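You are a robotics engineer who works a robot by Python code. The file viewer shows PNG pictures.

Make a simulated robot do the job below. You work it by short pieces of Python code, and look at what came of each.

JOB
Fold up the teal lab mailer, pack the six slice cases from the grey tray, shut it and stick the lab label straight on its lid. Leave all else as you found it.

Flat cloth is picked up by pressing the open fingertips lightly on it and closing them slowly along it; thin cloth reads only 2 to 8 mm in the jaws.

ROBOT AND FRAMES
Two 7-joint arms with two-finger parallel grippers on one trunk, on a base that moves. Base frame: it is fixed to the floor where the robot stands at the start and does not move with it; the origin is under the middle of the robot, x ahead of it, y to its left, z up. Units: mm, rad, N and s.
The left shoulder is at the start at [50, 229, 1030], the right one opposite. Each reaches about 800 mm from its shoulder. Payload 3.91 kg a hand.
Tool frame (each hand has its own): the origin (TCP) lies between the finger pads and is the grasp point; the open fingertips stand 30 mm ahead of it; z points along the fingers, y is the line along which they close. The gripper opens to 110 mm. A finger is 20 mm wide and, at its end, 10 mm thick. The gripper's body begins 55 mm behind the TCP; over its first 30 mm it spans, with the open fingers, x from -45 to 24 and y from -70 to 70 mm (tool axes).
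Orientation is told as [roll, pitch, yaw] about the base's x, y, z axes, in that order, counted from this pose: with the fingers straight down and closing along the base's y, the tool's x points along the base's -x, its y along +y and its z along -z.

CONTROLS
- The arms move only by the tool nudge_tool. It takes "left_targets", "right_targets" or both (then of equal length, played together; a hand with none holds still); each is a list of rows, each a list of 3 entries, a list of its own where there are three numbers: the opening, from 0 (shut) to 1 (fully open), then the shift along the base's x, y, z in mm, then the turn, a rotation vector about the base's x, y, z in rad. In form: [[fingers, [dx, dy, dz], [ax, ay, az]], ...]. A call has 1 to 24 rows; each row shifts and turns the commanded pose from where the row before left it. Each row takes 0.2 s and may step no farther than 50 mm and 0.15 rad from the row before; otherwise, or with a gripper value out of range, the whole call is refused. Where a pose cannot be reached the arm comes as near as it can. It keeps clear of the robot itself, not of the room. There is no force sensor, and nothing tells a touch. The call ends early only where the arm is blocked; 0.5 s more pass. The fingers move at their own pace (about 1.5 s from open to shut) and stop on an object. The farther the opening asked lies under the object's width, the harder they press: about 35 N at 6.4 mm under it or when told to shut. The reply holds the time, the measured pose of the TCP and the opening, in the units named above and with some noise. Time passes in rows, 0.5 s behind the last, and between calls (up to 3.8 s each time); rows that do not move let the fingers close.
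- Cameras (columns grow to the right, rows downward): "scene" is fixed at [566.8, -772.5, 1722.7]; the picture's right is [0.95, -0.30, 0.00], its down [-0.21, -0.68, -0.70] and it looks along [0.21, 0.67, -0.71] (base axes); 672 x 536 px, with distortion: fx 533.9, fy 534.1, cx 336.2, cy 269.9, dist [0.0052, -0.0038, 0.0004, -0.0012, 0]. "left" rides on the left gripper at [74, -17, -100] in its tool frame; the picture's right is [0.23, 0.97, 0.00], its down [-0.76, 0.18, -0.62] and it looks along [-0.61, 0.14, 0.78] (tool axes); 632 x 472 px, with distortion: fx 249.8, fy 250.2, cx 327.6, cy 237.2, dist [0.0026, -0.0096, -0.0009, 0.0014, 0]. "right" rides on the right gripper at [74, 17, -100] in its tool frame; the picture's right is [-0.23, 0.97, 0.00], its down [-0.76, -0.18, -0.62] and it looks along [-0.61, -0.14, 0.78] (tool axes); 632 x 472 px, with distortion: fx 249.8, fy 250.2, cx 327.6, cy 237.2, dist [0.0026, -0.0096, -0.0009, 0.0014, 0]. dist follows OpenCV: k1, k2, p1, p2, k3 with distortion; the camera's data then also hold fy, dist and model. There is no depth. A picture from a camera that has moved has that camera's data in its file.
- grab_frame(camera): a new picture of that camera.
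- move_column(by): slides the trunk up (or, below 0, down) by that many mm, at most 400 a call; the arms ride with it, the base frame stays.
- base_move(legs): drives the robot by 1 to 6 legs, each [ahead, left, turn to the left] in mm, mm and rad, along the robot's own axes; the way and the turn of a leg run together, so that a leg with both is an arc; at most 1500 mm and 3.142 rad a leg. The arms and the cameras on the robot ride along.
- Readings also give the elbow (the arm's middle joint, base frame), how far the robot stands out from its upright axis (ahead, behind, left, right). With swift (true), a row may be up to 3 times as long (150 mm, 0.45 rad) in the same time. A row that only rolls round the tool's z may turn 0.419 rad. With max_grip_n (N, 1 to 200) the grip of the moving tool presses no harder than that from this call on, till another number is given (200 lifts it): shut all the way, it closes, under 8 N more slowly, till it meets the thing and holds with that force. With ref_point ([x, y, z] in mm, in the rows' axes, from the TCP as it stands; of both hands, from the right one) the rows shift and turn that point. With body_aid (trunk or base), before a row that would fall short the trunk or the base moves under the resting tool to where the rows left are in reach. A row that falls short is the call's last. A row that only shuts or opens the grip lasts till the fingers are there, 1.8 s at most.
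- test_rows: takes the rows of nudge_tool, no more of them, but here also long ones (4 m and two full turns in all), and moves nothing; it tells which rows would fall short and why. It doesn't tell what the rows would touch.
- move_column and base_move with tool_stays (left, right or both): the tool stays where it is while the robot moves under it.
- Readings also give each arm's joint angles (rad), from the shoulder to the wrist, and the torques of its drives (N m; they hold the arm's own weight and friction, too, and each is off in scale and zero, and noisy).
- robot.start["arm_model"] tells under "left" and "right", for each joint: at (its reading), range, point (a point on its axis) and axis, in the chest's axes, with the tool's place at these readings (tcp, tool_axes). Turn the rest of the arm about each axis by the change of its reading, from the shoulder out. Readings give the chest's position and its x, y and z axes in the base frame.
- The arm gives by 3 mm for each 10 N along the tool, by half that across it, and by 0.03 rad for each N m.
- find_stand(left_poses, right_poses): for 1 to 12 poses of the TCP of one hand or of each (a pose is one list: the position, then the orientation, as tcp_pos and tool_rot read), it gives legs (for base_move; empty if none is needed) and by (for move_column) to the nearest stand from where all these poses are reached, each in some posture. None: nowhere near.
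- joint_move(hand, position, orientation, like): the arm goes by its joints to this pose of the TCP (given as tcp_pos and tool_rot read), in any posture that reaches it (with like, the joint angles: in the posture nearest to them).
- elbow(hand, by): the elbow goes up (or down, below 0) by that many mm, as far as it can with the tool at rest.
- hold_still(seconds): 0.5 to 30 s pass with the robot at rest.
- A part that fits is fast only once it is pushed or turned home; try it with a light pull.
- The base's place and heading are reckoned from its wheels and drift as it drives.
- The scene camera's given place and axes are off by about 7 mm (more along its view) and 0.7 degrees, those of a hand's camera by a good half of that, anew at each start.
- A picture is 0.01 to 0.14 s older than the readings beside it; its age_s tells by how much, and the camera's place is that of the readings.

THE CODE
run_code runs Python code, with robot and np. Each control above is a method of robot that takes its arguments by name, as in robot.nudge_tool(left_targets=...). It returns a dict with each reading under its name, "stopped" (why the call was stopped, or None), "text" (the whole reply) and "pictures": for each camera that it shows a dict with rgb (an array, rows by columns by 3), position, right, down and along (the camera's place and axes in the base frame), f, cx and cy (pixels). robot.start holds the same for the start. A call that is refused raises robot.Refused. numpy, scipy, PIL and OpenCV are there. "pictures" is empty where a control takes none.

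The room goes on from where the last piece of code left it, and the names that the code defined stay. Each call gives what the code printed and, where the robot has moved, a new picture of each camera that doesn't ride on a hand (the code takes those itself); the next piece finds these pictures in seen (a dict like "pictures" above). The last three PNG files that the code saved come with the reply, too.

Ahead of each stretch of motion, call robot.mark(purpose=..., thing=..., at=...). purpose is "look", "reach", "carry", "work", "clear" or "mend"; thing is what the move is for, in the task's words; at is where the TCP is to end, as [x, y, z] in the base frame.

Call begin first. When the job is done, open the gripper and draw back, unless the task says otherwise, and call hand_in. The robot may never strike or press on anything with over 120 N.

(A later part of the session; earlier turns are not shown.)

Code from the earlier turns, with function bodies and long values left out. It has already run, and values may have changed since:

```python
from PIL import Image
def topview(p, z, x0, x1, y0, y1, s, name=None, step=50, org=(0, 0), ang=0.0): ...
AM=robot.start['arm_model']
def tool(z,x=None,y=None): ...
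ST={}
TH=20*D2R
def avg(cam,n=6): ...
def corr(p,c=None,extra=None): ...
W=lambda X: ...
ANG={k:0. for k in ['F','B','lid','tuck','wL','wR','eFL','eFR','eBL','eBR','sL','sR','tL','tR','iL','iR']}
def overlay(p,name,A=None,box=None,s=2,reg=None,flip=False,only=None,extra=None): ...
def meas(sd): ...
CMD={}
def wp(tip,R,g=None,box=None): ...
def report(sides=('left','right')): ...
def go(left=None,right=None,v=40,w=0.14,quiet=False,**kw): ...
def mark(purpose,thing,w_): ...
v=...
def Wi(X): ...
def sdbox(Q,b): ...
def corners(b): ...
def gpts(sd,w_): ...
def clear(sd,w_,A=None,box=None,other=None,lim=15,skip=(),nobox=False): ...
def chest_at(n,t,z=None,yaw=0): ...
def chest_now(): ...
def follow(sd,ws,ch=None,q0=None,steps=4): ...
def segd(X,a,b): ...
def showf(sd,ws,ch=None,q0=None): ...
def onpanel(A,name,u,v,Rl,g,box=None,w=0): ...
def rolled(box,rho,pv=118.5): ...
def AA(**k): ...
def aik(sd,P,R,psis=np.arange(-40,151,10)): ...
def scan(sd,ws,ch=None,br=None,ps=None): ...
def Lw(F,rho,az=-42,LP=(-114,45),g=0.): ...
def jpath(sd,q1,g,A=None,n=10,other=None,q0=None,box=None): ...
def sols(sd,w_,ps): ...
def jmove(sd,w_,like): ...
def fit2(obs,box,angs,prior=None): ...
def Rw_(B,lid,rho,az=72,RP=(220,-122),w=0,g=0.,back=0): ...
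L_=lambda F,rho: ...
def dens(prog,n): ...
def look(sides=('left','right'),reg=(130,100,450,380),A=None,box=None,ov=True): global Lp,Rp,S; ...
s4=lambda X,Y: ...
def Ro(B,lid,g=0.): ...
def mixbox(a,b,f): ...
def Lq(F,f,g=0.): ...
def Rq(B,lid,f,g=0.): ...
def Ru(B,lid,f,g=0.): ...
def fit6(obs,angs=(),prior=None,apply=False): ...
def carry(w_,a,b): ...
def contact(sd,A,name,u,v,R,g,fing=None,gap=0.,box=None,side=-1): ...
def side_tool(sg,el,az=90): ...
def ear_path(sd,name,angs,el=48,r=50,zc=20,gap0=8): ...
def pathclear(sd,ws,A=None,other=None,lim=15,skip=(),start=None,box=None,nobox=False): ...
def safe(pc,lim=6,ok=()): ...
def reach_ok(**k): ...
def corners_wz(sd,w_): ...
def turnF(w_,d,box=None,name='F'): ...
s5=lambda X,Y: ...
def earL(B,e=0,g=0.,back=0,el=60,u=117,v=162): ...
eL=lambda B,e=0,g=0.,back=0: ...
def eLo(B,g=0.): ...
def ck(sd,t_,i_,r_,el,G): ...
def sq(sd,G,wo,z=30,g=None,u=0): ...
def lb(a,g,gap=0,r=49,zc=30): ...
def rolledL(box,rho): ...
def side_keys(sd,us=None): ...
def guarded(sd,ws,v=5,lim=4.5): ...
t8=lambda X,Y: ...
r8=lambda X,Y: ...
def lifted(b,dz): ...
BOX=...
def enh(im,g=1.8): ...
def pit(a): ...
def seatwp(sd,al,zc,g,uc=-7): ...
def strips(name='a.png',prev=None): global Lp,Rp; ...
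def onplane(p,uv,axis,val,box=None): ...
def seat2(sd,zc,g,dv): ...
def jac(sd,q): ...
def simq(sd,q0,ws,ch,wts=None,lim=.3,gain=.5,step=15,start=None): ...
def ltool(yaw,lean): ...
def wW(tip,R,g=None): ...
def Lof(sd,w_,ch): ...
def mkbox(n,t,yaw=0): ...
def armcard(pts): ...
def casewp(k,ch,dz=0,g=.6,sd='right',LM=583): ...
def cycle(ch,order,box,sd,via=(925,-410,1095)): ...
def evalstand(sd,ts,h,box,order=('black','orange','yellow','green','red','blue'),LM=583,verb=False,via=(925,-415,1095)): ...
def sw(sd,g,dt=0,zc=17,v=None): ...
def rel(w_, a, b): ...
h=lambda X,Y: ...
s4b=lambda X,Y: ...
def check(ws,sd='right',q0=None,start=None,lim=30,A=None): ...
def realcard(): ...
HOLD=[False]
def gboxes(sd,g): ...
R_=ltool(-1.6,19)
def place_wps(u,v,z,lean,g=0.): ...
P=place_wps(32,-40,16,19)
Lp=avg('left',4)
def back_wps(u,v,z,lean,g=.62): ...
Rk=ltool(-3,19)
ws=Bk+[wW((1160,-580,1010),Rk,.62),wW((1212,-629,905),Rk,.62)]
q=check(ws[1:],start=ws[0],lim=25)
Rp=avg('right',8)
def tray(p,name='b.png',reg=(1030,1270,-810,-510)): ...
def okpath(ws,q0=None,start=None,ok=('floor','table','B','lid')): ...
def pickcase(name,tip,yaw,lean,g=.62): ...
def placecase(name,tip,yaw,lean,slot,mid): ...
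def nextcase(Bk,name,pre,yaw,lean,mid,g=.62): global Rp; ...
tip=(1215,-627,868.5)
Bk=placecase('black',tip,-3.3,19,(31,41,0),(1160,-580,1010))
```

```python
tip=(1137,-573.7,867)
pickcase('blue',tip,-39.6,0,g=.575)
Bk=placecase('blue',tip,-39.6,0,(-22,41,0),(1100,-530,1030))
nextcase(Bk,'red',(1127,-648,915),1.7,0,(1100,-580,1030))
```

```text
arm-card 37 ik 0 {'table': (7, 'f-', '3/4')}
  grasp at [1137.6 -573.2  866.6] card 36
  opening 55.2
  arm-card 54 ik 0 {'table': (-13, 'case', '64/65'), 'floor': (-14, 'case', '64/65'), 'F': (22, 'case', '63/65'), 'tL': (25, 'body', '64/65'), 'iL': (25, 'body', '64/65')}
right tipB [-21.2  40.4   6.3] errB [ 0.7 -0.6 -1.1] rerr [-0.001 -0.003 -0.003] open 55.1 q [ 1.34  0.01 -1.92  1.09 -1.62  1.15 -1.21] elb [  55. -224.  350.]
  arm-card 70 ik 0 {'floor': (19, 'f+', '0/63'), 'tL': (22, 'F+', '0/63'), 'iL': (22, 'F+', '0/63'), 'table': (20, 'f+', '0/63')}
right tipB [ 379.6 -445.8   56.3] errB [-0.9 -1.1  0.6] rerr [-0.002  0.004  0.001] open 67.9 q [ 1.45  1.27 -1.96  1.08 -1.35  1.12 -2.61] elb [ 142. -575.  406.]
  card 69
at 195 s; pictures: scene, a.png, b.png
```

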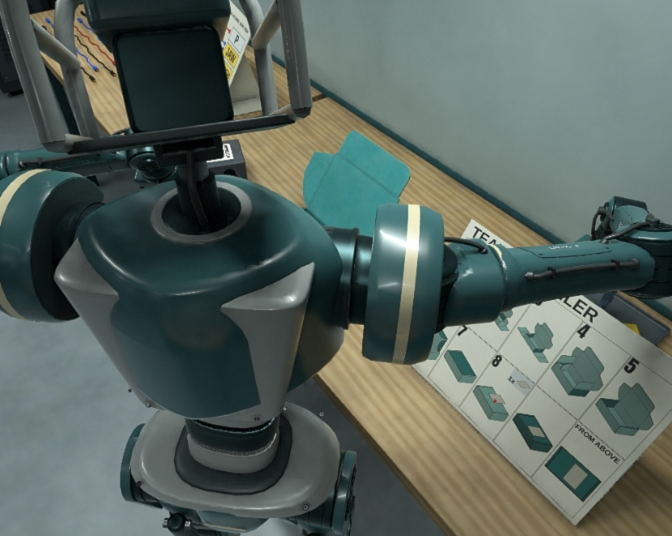

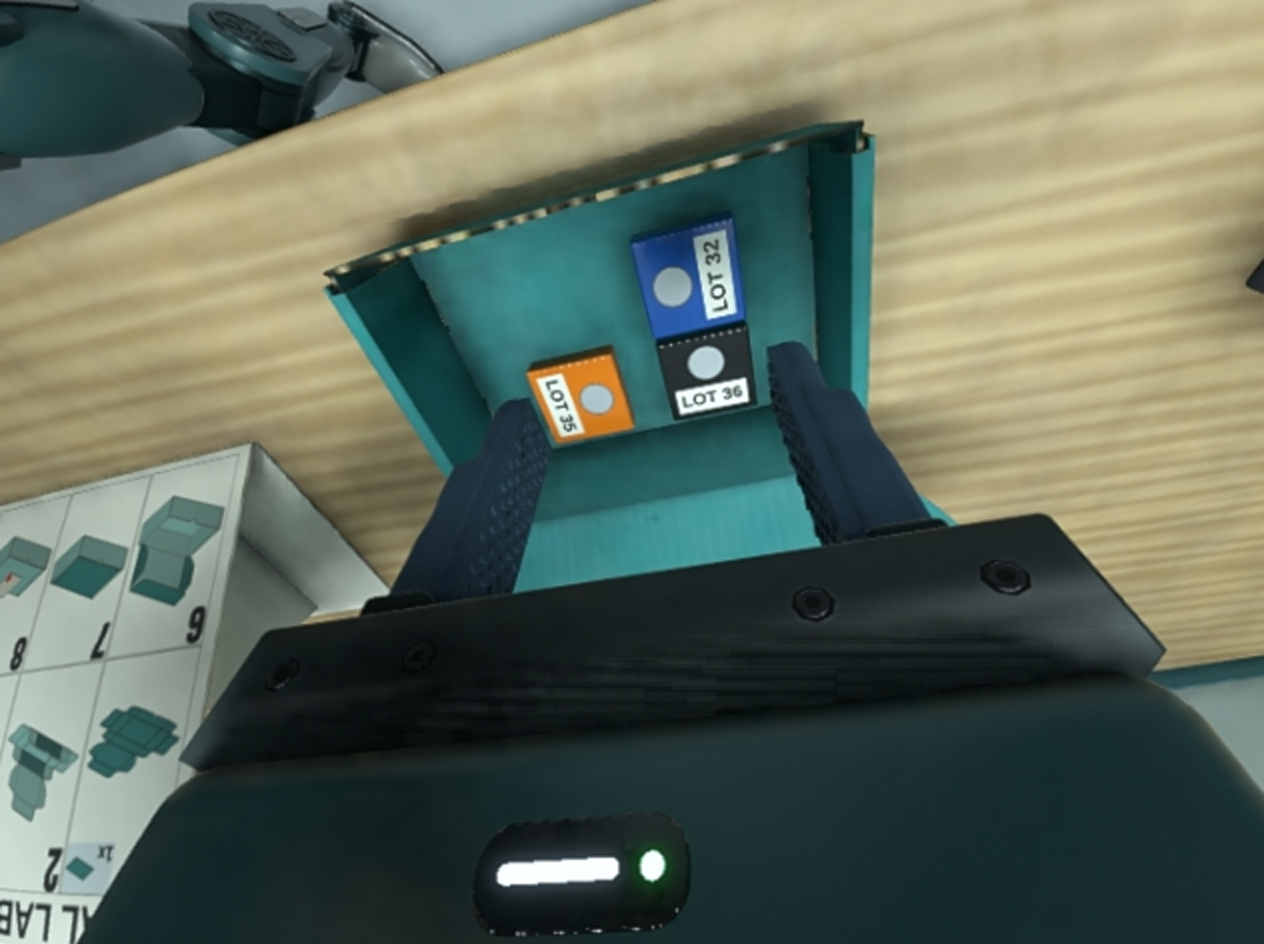

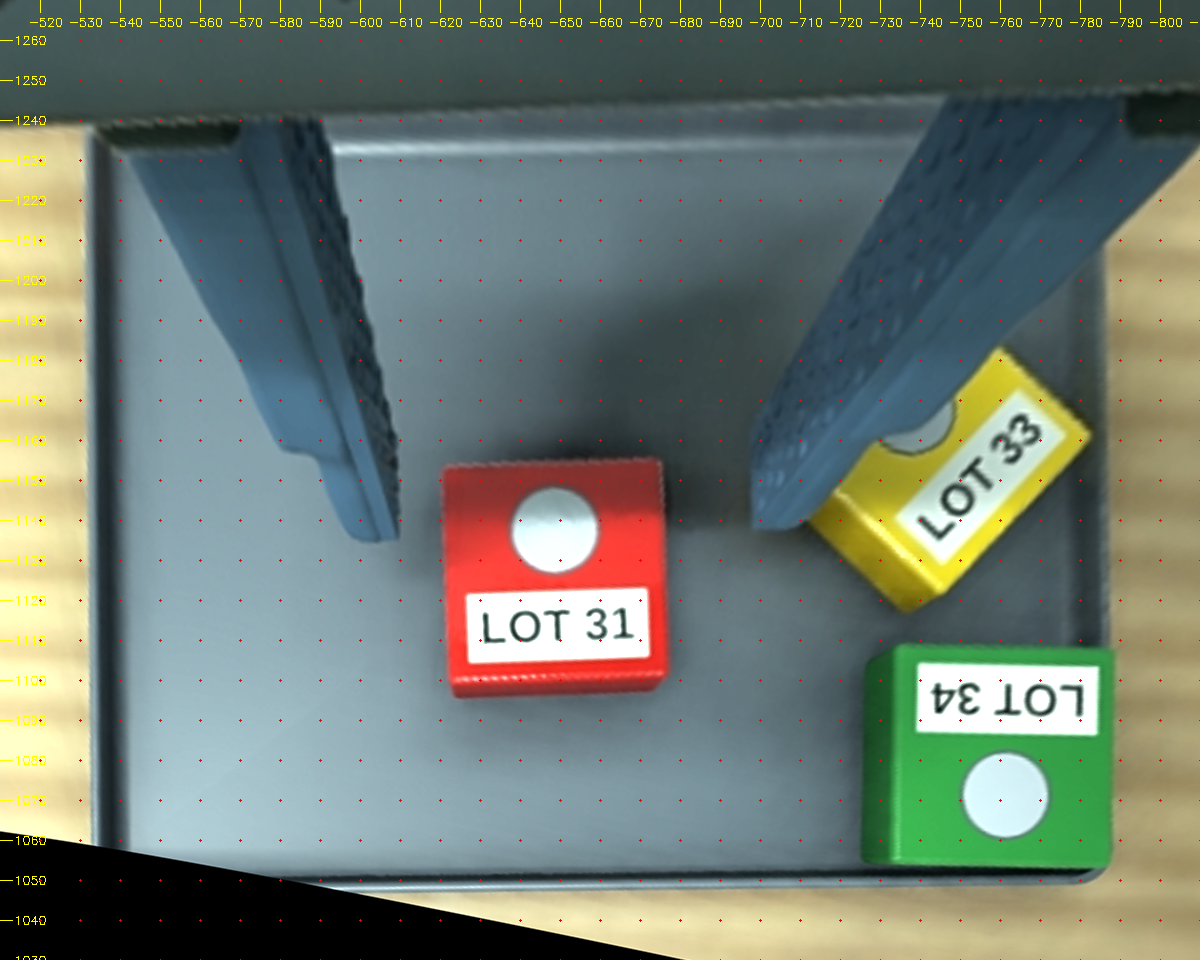

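```python
tip=(1127.3,-648.5,867)
pickcase('red',tip,1.7,0)
Bk=placecase('red',tip,1.7,0,(-27,-41,0),(1100,-580,1030))
nextcase(Bk,'yellow',(1158,-741,912),-44,10,(1120,-660,1030))
```

```text
arm-card 45 ik 0 {'table': (7, 'f-', '3/4')}
  grasp at [1128.2 -647.6  866.7] card 46
  opening 55.4
  arm-card 61 ik 0 {'table': (-13, 'case', '64/65'), 'F': (17, 'case', '63/65'), 'floor': (-14, 'case', '64/65'), 'tR': (25, 'body', '64/65'), 'iR': (25, 'body', '64/65')}
right tipB [-25.8 -41.7   7.5] errB [ 1.1 -0.6  0.1] rerr [-0.004 -0.004  0.001] open 55.4 q [ 1.41  0.23 -2.02  1.52 -1.72  1.09 -0.97] elb [ 103. -271.  370.]
  arm-card 69 ik 0 {'floor': (19, 'f+', '0/65'), 'tR': (22, 'F-', '0/65'), 'iR': (22, 'F-', '0/65'), 'table': (20, 'f+', '0/65'), 'card': (25, 'f-', '33/65')}
right tipB [ 413.  -539.2   51.3] errB [ 0.9 -1.6 -1.4] rerr [-0.004  0.002 -0.003] open 68.3 q [ 1.52  1.33 -2.13  1.   -1.41  1.   -1.89] elb [ 133. -592.  411.]
  card 69
at 210 s; pictures: scene, a.png, b.png
```

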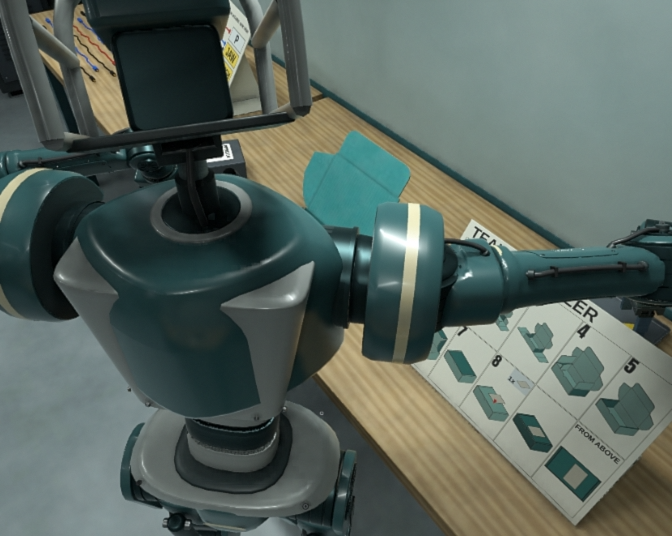

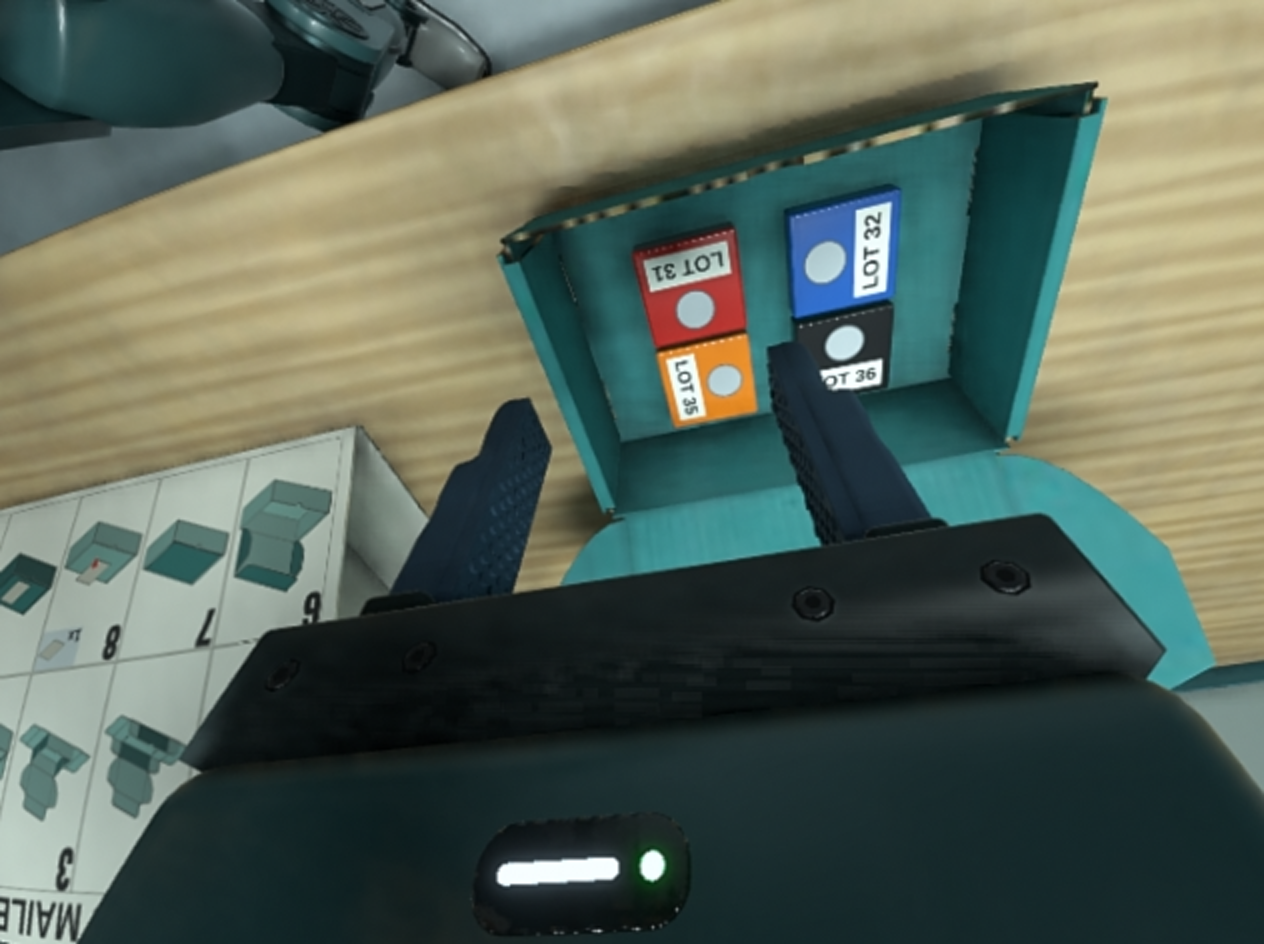

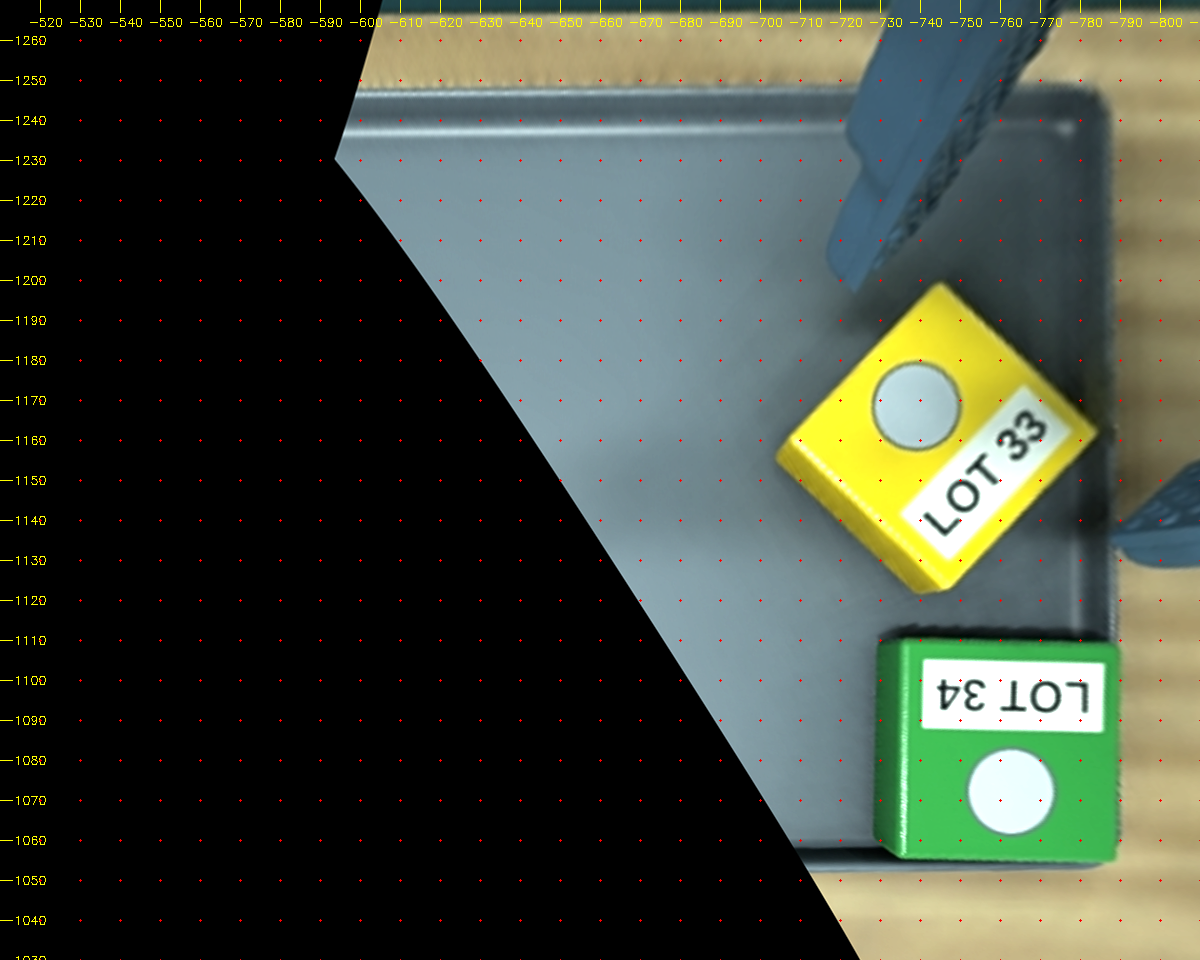

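```python
tip=(1160,-744.3,868)
pickcase('yellow',tip,-44.3,10,g=.58)
Bk=placecase('yellow',tip,-44.3,10,(3,41,16),(1120,-660,1030))
nextcase(Bk,'green',(1083,-759,915),-91.1,0,(1090,-670,1030))
```

```text
arm-card 47 ik 0 {'table': (6, 'f+', '3/4')}
  grasp at [1160.7 -744.9  867.7] card 47
  opening 55.6
  arm-card 63 ik 0 {'table': (-7, 'case', '0/71'), 'card': (23, 'case', '32/71'), 'tuck': (23, 'case', '43/71'), 'floor': (-1, 'case', '70/71')}
right tipB [ 5.1 39.3 23.8] errB [ 1.9 -1.6 -0.6] rerr [-0.003 -0.005 -0.005] open 55.6 q [ 1.4  -0.   -1.96  1.14 -1.74  1.22 -1.09] elb [  55. -217.  363.]
  arm-card 53 ik 0 {'tL': (22, 'F+', '0/65'), 'iL': (22, 'F+', '0/65'), 'card': (17, 'f-', '35/65')}
right tipB [ 339.1 -558.8   56.4] errB [ 1.8 -2.8  0.7] rerr [ 0.     0.    -0.003] open 68.4 q [ 1.48  1.58 -2.01  1.27 -1.4   1.08 -1.11] elb [  92. -654.  415.]
  card 52
at 225 s; pictures: scene, a.png, b.png
```

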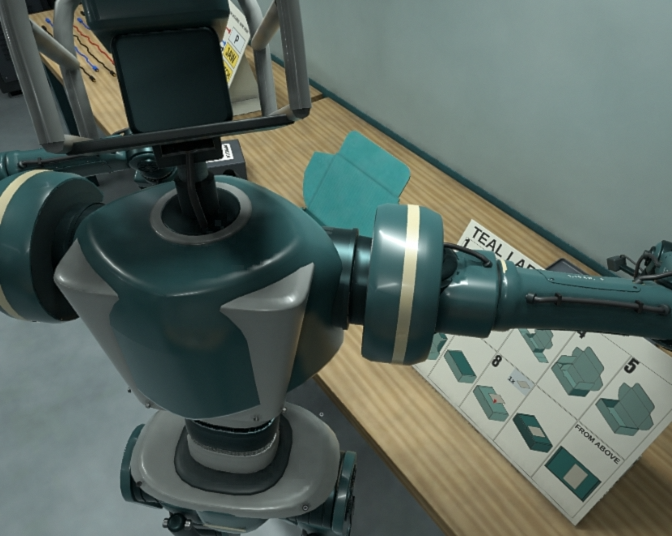

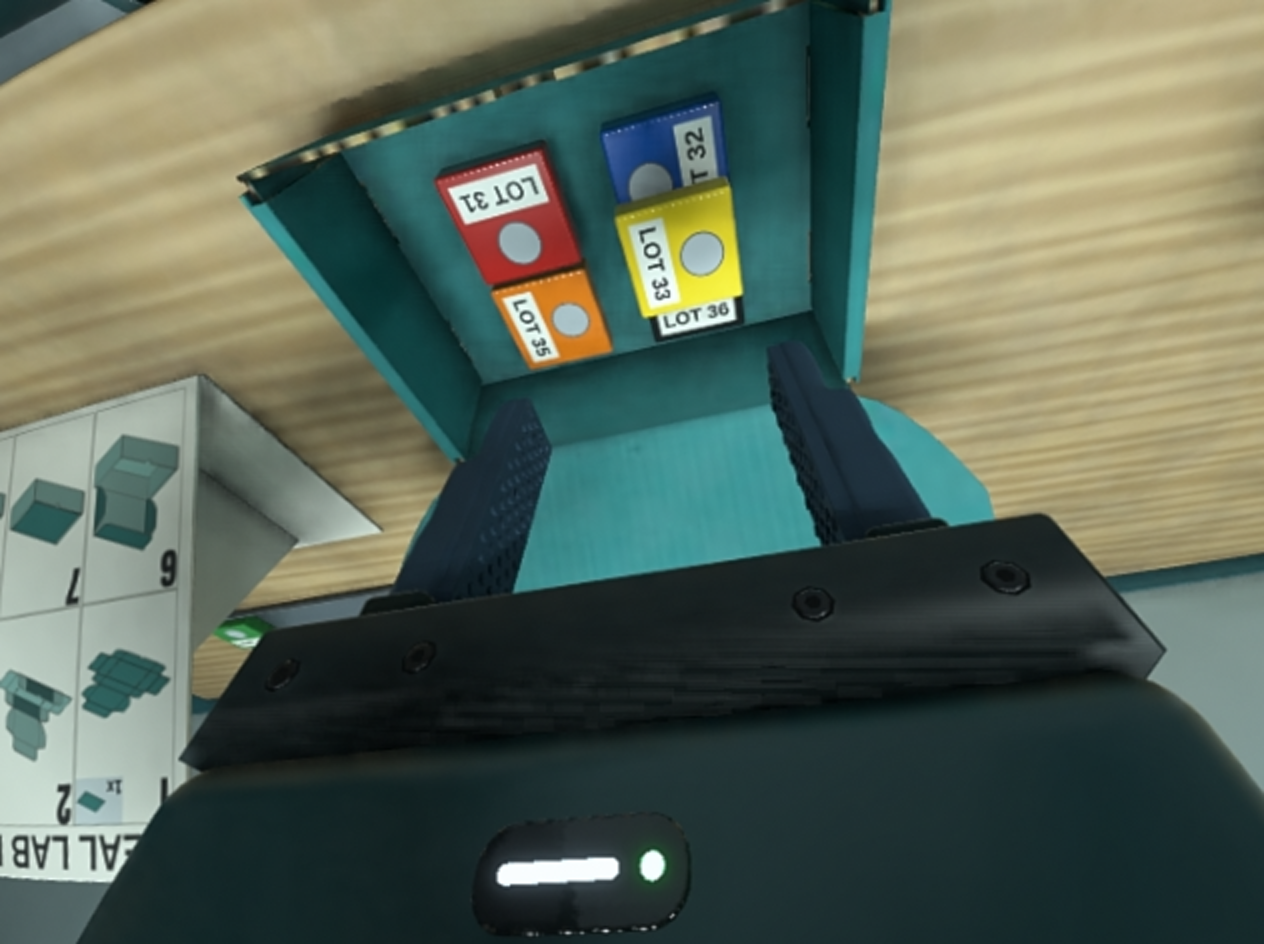

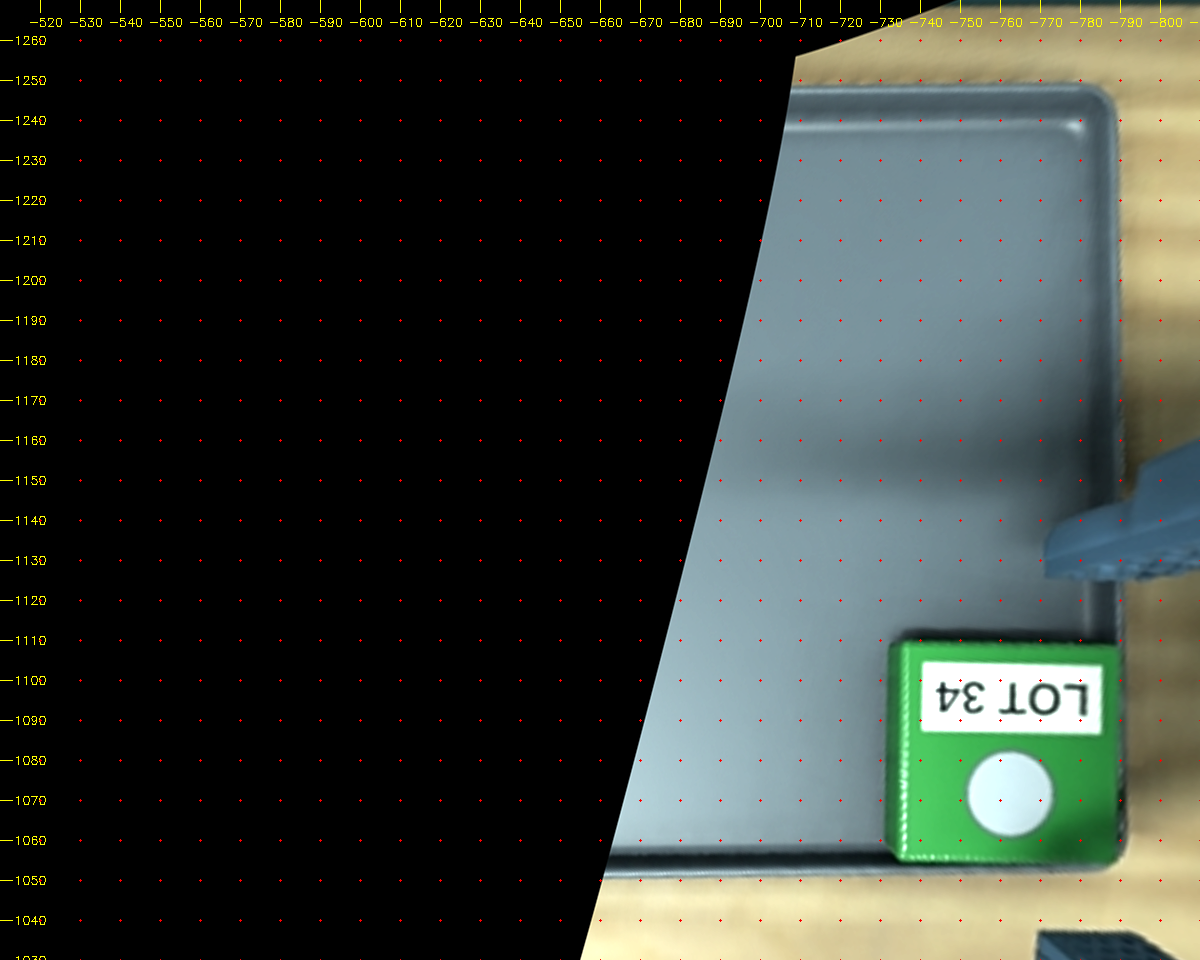

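```python
tip=(1083,-760.5,873.3)
pickcase('green',tip,-91.1,0,g=.58)
Rg=ltool(-91.1,0);Rg2=ltool(-90,0);HOLD[0]=True;u,v,zb=4,-41,873.3-859.3-.3+16
ws=[wW((1084,-758,903),Rg,0.),wW((1090,-660,1030),Rg,0.),wW((1010,-480,1120),Rg,0.),wW((910,-390,1135),Rg2,0.),wp([u-10,v-10,175],Rg2,0.),wp([u,v,zb+70],Rg2,0.),wp([u,v,zb+7],Rg2,0.),wp([u,v,zb],Rg2,0.)]
okpath(ws);mark('carry','green slice case',ws[-1]);go(right=ws,v=[25,42,45,45,45,40,25,7]);HOLD[0]=False
Bk=[wp([u,v,zb],Rg2,.6),wp([u,v,zb+40],Rg2,.6),wp([u-25,v-15,165],Rg2,.6)]
okpath(Bk[1:],start=Bk[0]);mark('clear','green slice case',Bk[-1]);go(right=Bk,v=[30,25,45])
look(ov=True)
```

```text
arm-card 38 ik 0 {'table': (13, 'f+', '2/3')}
  grasp at [1084.9 -762.9  879.2] card 41
Traceback (most recent call last):
  File "code120", line 2, in <module>
    pickcase('green',tip,-91.1,0,g=.58)
    ~~~~~~~~^^^^^^^^^^^^^^^^^^^^^^^^^^^
  File "code116", line 8, in pickcase
    e=(meas('right')[0]-CMD['right'][0])[2];print('  grasp at',W(meas('right')[0]+30*meas('right')[1][:,2]).round(1),'card',realcard());assert e<2
                                                                                                                                               ^^^
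AssertionError
at 226 s; pictures: scene
```

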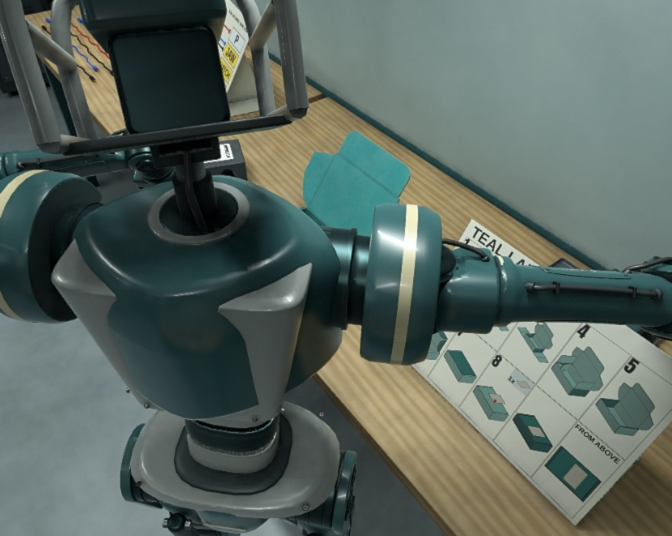

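```python
Rp=avg('right',8);report(['right'])
a=topview(corr(Rp),879,1025,1140,-810,-715,8,None,org=(0,0),ang=TH,step=10);Image.fromarray(enh(a,1.5)).save('a.png');overlay(Rp,'r.png',only=[])
```

```text
right tipB [ 339.4 -559.9   19.9] errB [ 2.1 -2.4  5.9] rerr [ 0.     0.005 -0.005] open 63.4 q [ 1.39  1.5  -2.06  1.18 -1.29  0.96 -1.16] elb [ 106. -638.  407.]
at 226 s; pictures: a.png, r.png
```

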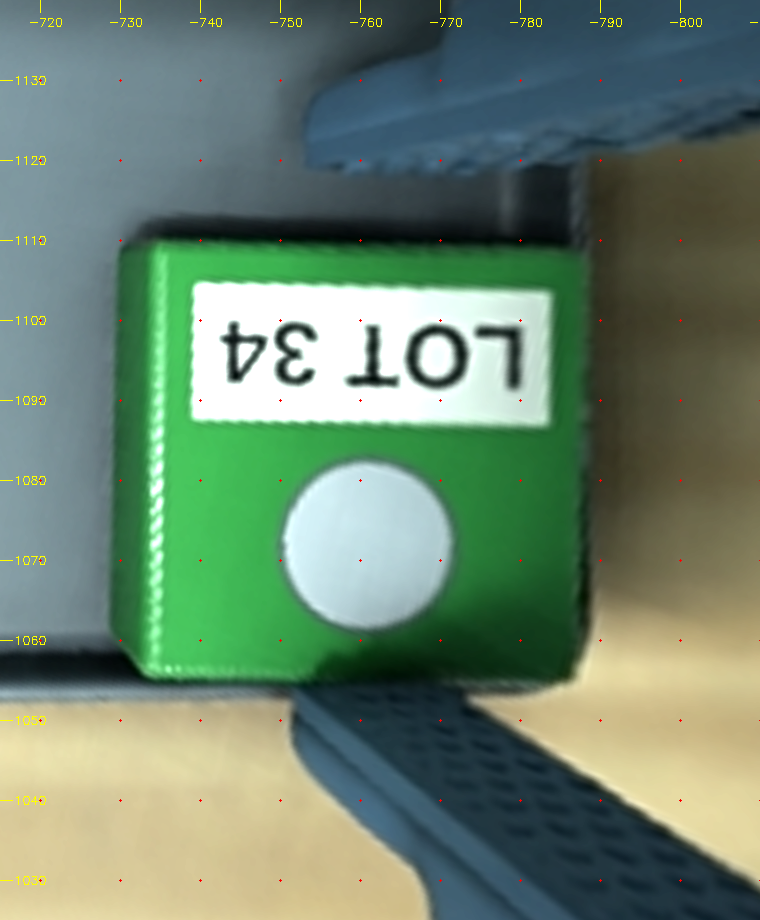

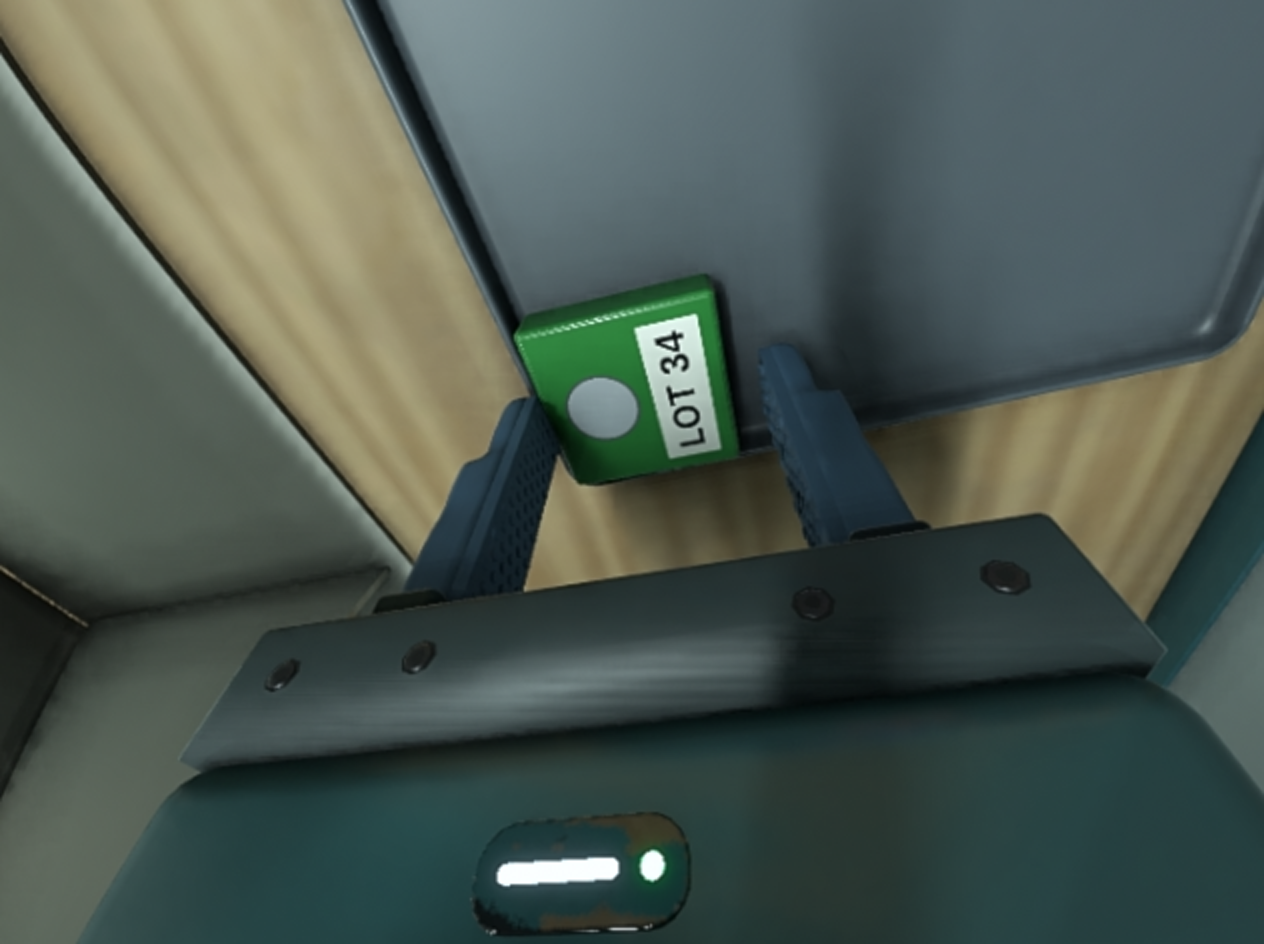

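```python
Rg=ltool(-91.1,0);Rg2=ltool(-90,0)
G0=wW((1079.8,-759.5,873.3),Rg,.58);mark('mend','green slice case',G0)
go(right=[wW((1082,-760,883),Rg,.58),wW((1079.3,-759.5,883),Rg,.58),G0],v=[10,10,5])
e=(meas('right')[0]-CMD['right'][0])[2];print(W(meas('right')[0]+30*meas('right')[1][:,2]).round(1));assert e<2
mark('reach','green slice case',G0);go(right=[(G0[0],G0[1],0.)],max_grip_n=15);assert 53<ST['right_opening']<56.5
HOLD[0]=True;u,v,zb=4,-41,873.3-859.3-.3+16
ws=[wW((1083,-757,903),Rg,0.),wW((1090,-660,1030),Rg,0.),wW((1010,-480,1120),Rg,0.),wW((910,-390,1140),Rg2,0.),wp([u-10,v-10,175],Rg2,0.),wp([u,v,zb+70],Rg2,0.),wp([u,v,zb+7],Rg2,0.),wp([u,v,zb],Rg2,0.)]
okpath(ws);mark('carry','green slice case',ws[-1]);go(right=ws,v=[25,42,45,45,45,40,25,7]);HOLD[0]=False
Bk=[wp([u,v,zb],Rg2,.6),wp([u,v,zb+40],Rg2,.6),wp([u-25,v-15,165],Rg2,.6)]
okpath(Bk[1:],start=Bk[0]);mark('clear','green slice case',Bk[-1]);go(right=Bk,v=[30,25,45])
look(ov=True)
```

```text
right tipB [ 334.4 -559.4   11.8] errB [ 0.2 -2.9 -2.2] rerr [-0.002 -0.001 -0.003] open 63.4 q [ 1.37  1.5  -2.06  1.2  -1.3   0.93 -1.14] elb [ 103. -641.  409.]
[1080.  -762.4  871.1]
right tipB [ 334.9 -559.    11.9] errB [ 0.7 -2.5 -2.1] rerr [-0.002 -0.001 -0.003] open 55.6 q [ 1.37  1.5  -2.06  1.2  -1.3   0.93 -1.14] elb [ 103. -641.  409.]
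  arm-card 47 ik 0 {'table': (8, 'case', '0/67'), 'floor': (8, 'case', '66/67')}
right tipB [  6.  -43.7  28.2] errB [ 2.2 -2.6 -1.5] rerr [-0.003  0.006 -0.001] open 55.1 q [ 1.4   0.33 -1.89  1.54 -1.73  1.2   0.5 ] elb [ 122. -299.  360.]
  arm-card 49 ik 0 {}
right tipB [-19.6 -58.8 163.2] errB [ 1.5 -2.8 -1.8] rerr [-0.002  0.004 -0.001] open 66.4 q [ 1.62  0.41 -1.74  1.79 -1.56  1.41  0.62] elb [ 138. -311.  430.]
at 236 s; pictures: scene, l.png, r.png, s.png
```

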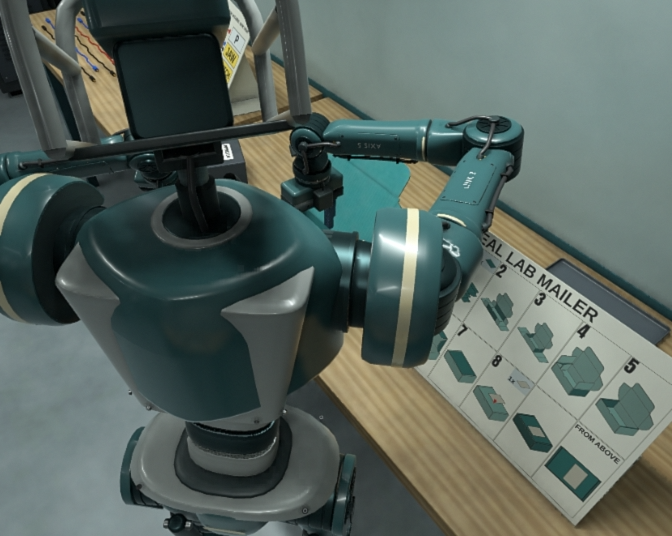

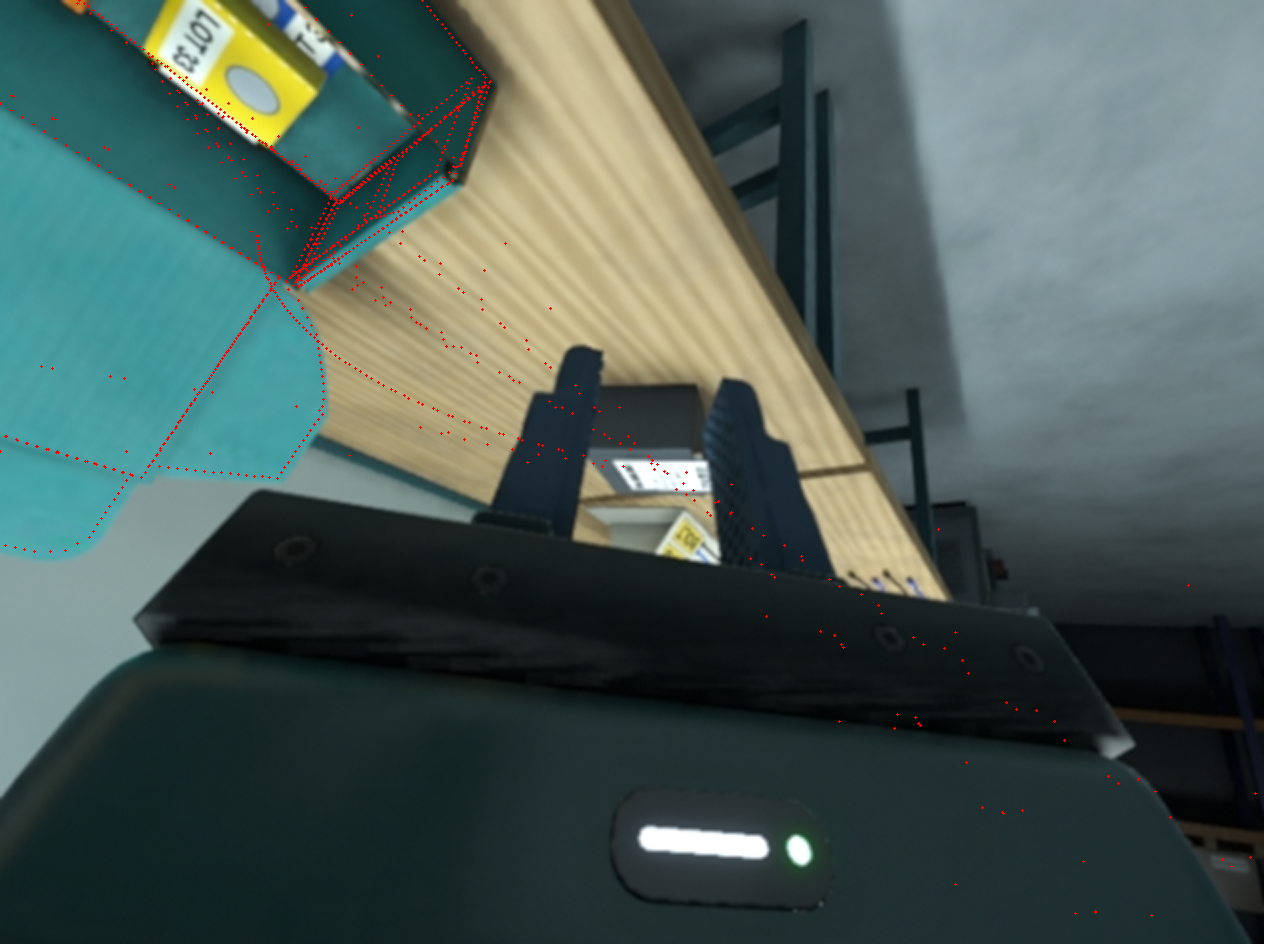

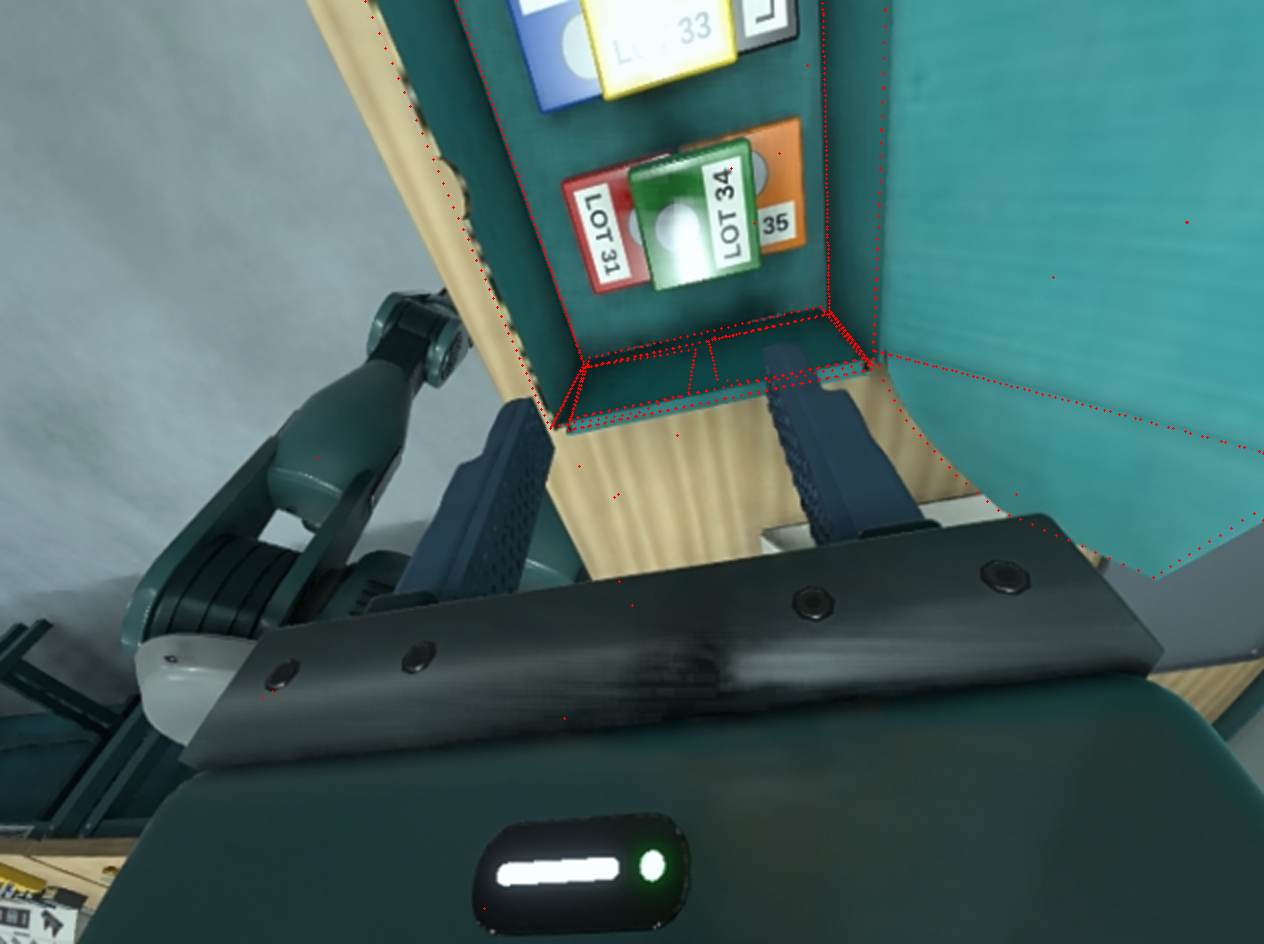

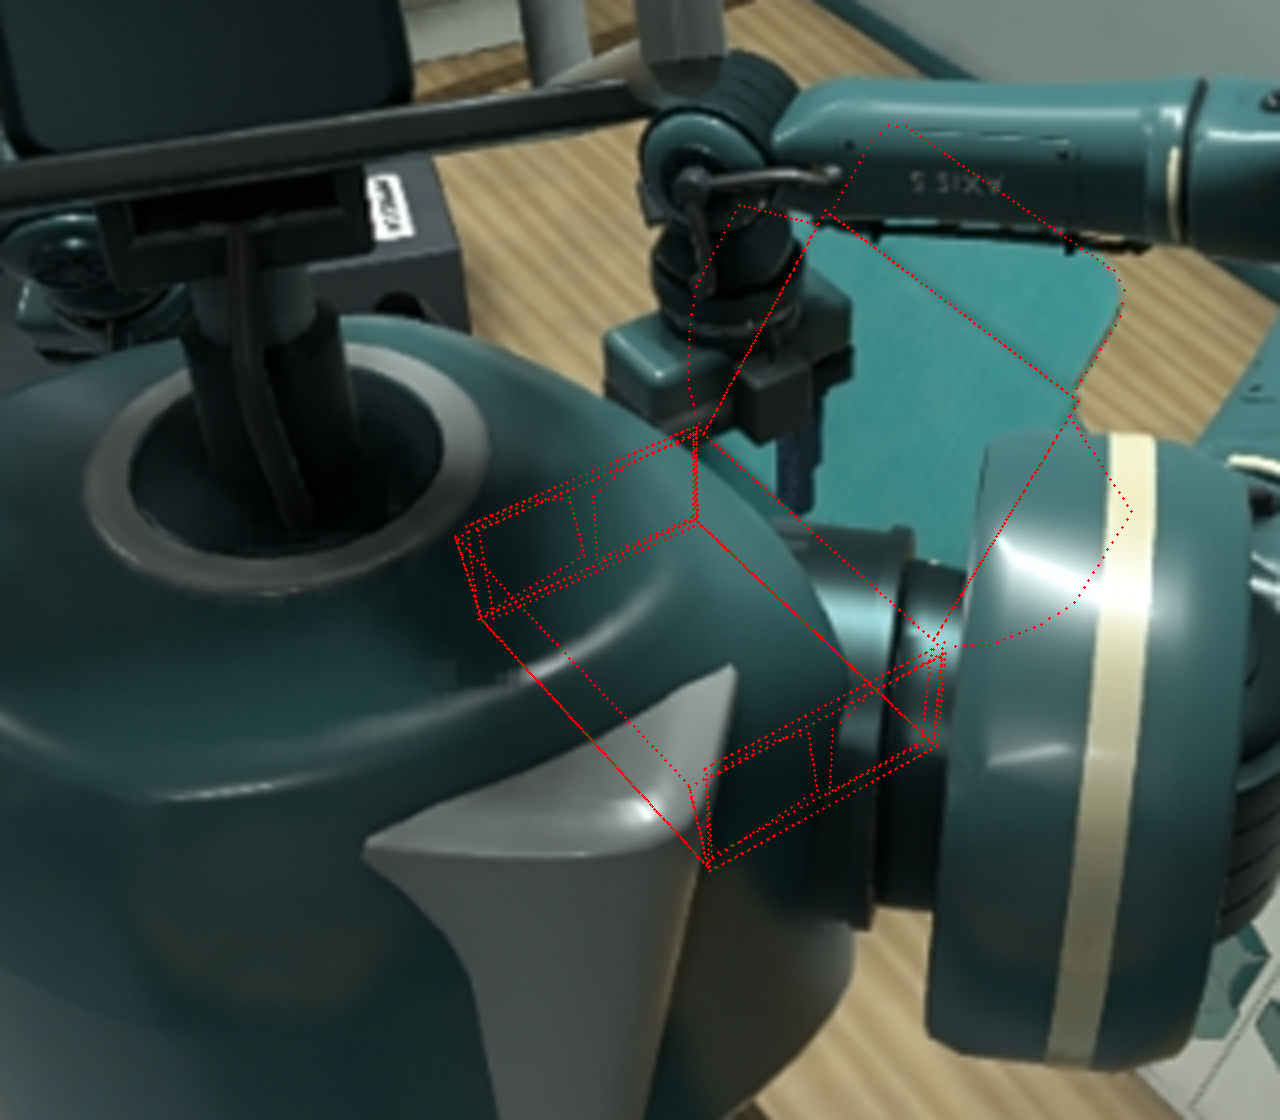

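```python
ANG['F']=85
def LA(th,**k): return AA(lid=180-th-ANG['B'],**k)
def wingwp(sd,th,w,g,s=104,d=42,A=None):
    sg=1 if sd=='left' else -1;S_='wL' if sg>0 else 'wR'
    return onpanel(LA(th,**{S_:w}),S_,149+s,sg*(108+d),tool([-1,0,0],x=[0,-sg,0]),g)
TH0=180-ANG['B']-ANG['lid'];print(TH0)
def show(sd,ws,q0=None,names=None):
    ch=chest_now();o=simq(sd,q0 if q0 is not None else ST[sd+'_joint angles'],ws,ch,step=20);rg=np.array(AM[sd]['range'])
    for k in range(len(ws)):
        oo=[x for x in o if x[0]==k];q=oo[-1][1];pts=oo[-1][2]
        print(sd[0],names[k] if names else k,q.round(2),'m',np.minimum(q-rg[:,0],rg[:,1]-q).min().round(2),'err',round(max(x[3] for x in oo)),'card',round(min(armcard(x[2]) for x in oo)),'elb',W(pts[3]).round(0),'wrist rel',(ch[1].T@(pts[5]-ch[0])).round(0))
    return q
Rr=[wp([60,-130,290],ltool(-90,0),.35),wingwp('right',TH0,0,.35,s=165),wingwp('right',TH0,0,.35),wingwp('right',105,40,0),wingwp('right',80,97,0),wingwp('right',55,97,0),wingwp('right',32,97,0),wingwp('right',32,97,.1,s=160)]
qR=show('right',Rr)
L=[wingwp('left',80,0,.35,s=165),wingwp('left',80,0,.35),wingwp('left',80,50,0),wingwp('left',80,97,0),wingwp('left',55,97,0),wingwp('left',32,97,0),wingwp('left',32,97,.1,s=160)]
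qL=show('left',L)
```

```text
125.82199173984222
r 0 [ 1.85  0.72 -1.61  1.89 -1.33  1.64  0.4 ] m 0.37 err 0 card 109 elb [ 905. -615. 1344.] wrist rel [ 421. -151.   91.]
r 1 [ 1.56  0.76 -1.66  1.12 -0.96  1.73 -0.39] m 0.28 err 0 card 83 elb [ 913. -618. 1273.] wrist rel [ 575. -339.  -32.]
r 2 [ 1.49  0.79 -1.71  1.27 -0.97  1.56 -0.34] m 0.44 err 0 card 67 elb [ 913. -629. 1257.] wrist rel [ 551. -314.  -82.]
r 3 [ 1.73  0.81 -1.86  1.77 -1.23  1.34  0.82] m 0.66 err 0 card 70 elb [ 913. -636. 1309.] wrist rel [ 466. -212.  -25.]
r 4 [ 1.85  0.46 -1.99  1.97 -1.59  1.32  2.4 ] m 0.54 err 0 card 116 elb [ 885. -539. 1349.] wrist rel [385. -75. -33.]
r 5 [ 1.79  0.07 -2.11  2.   -1.84  1.56  2.87] m 0.13 err 0 card 163 elb [ 822. -437. 1336.] wrist rel [ 299.   13. -103.]
r 6 [ 1.5  -0.2  -2.23  1.79 -2.04  1.95  3.  ] m 0.0 err 4 card 159 elb [ 760. -384. 1245.] wrist rel [ 246.   68. -208.]
r 7 [ 1.51 -0.29 -2.13  1.8  -1.95  2.01  3.  ] m 0.0 err 21 card 166 elb [ 734. -370. 1249.] wrist rel [ 212.  102. -178.]
l 0 [ 1.47  0.17 -1.22  0.96  1.3  -1.61  1.51] m 0.4 err 0 card 445 elb [ 468.  -85. 1254.] wrist rel [588.  79.  35.]
l 1 [ 1.39  0.14 -1.26  0.89  1.26 -1.5   1.48] m 0.51 err 0 card 425 elb [ 475.  -95. 1228.] wrist rel [595.  72. -25.]
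l 2 [ 1.31  0.25 -1.2   1.15  1.2  -1.56  2.46] m 0.45 err 0 card 421 elb [ 442.  -76. 1205.] wrist rel [562.  84. -31.]
l 3 [ 0.96  0.03 -0.61  1.3   0.61 -1.91  3.  ] m 0.0 err 15 card 396 elb [ 463. -142. 1114.] wrist rel [533.  68. -33.]
l 4 [ 0.45 -0.05 -0.19  1.77  0.37 -1.69  2.81] m 0.19 err 8 card 401 elb [ 398. -234. 1008.] wrist rel [ 447.  156. -103.]
l 5 [ 0.13 -0.03 -0.04  1.84  0.66 -1.21  2.5 ] m 0.38 err 0 card 406 elb [ 325. -293.  973.] wrist rel [ 394.  212. -208.]
l 6 [ 0.06  0.05  0.02  2.02  0.74 -1.31  2.56] m 0.44 err 0 card 448 elb [ 293. -290.  970.] wrist rel [ 361.  246. -178.]
at 236 s; pictures: none, as the robot has not moved
```

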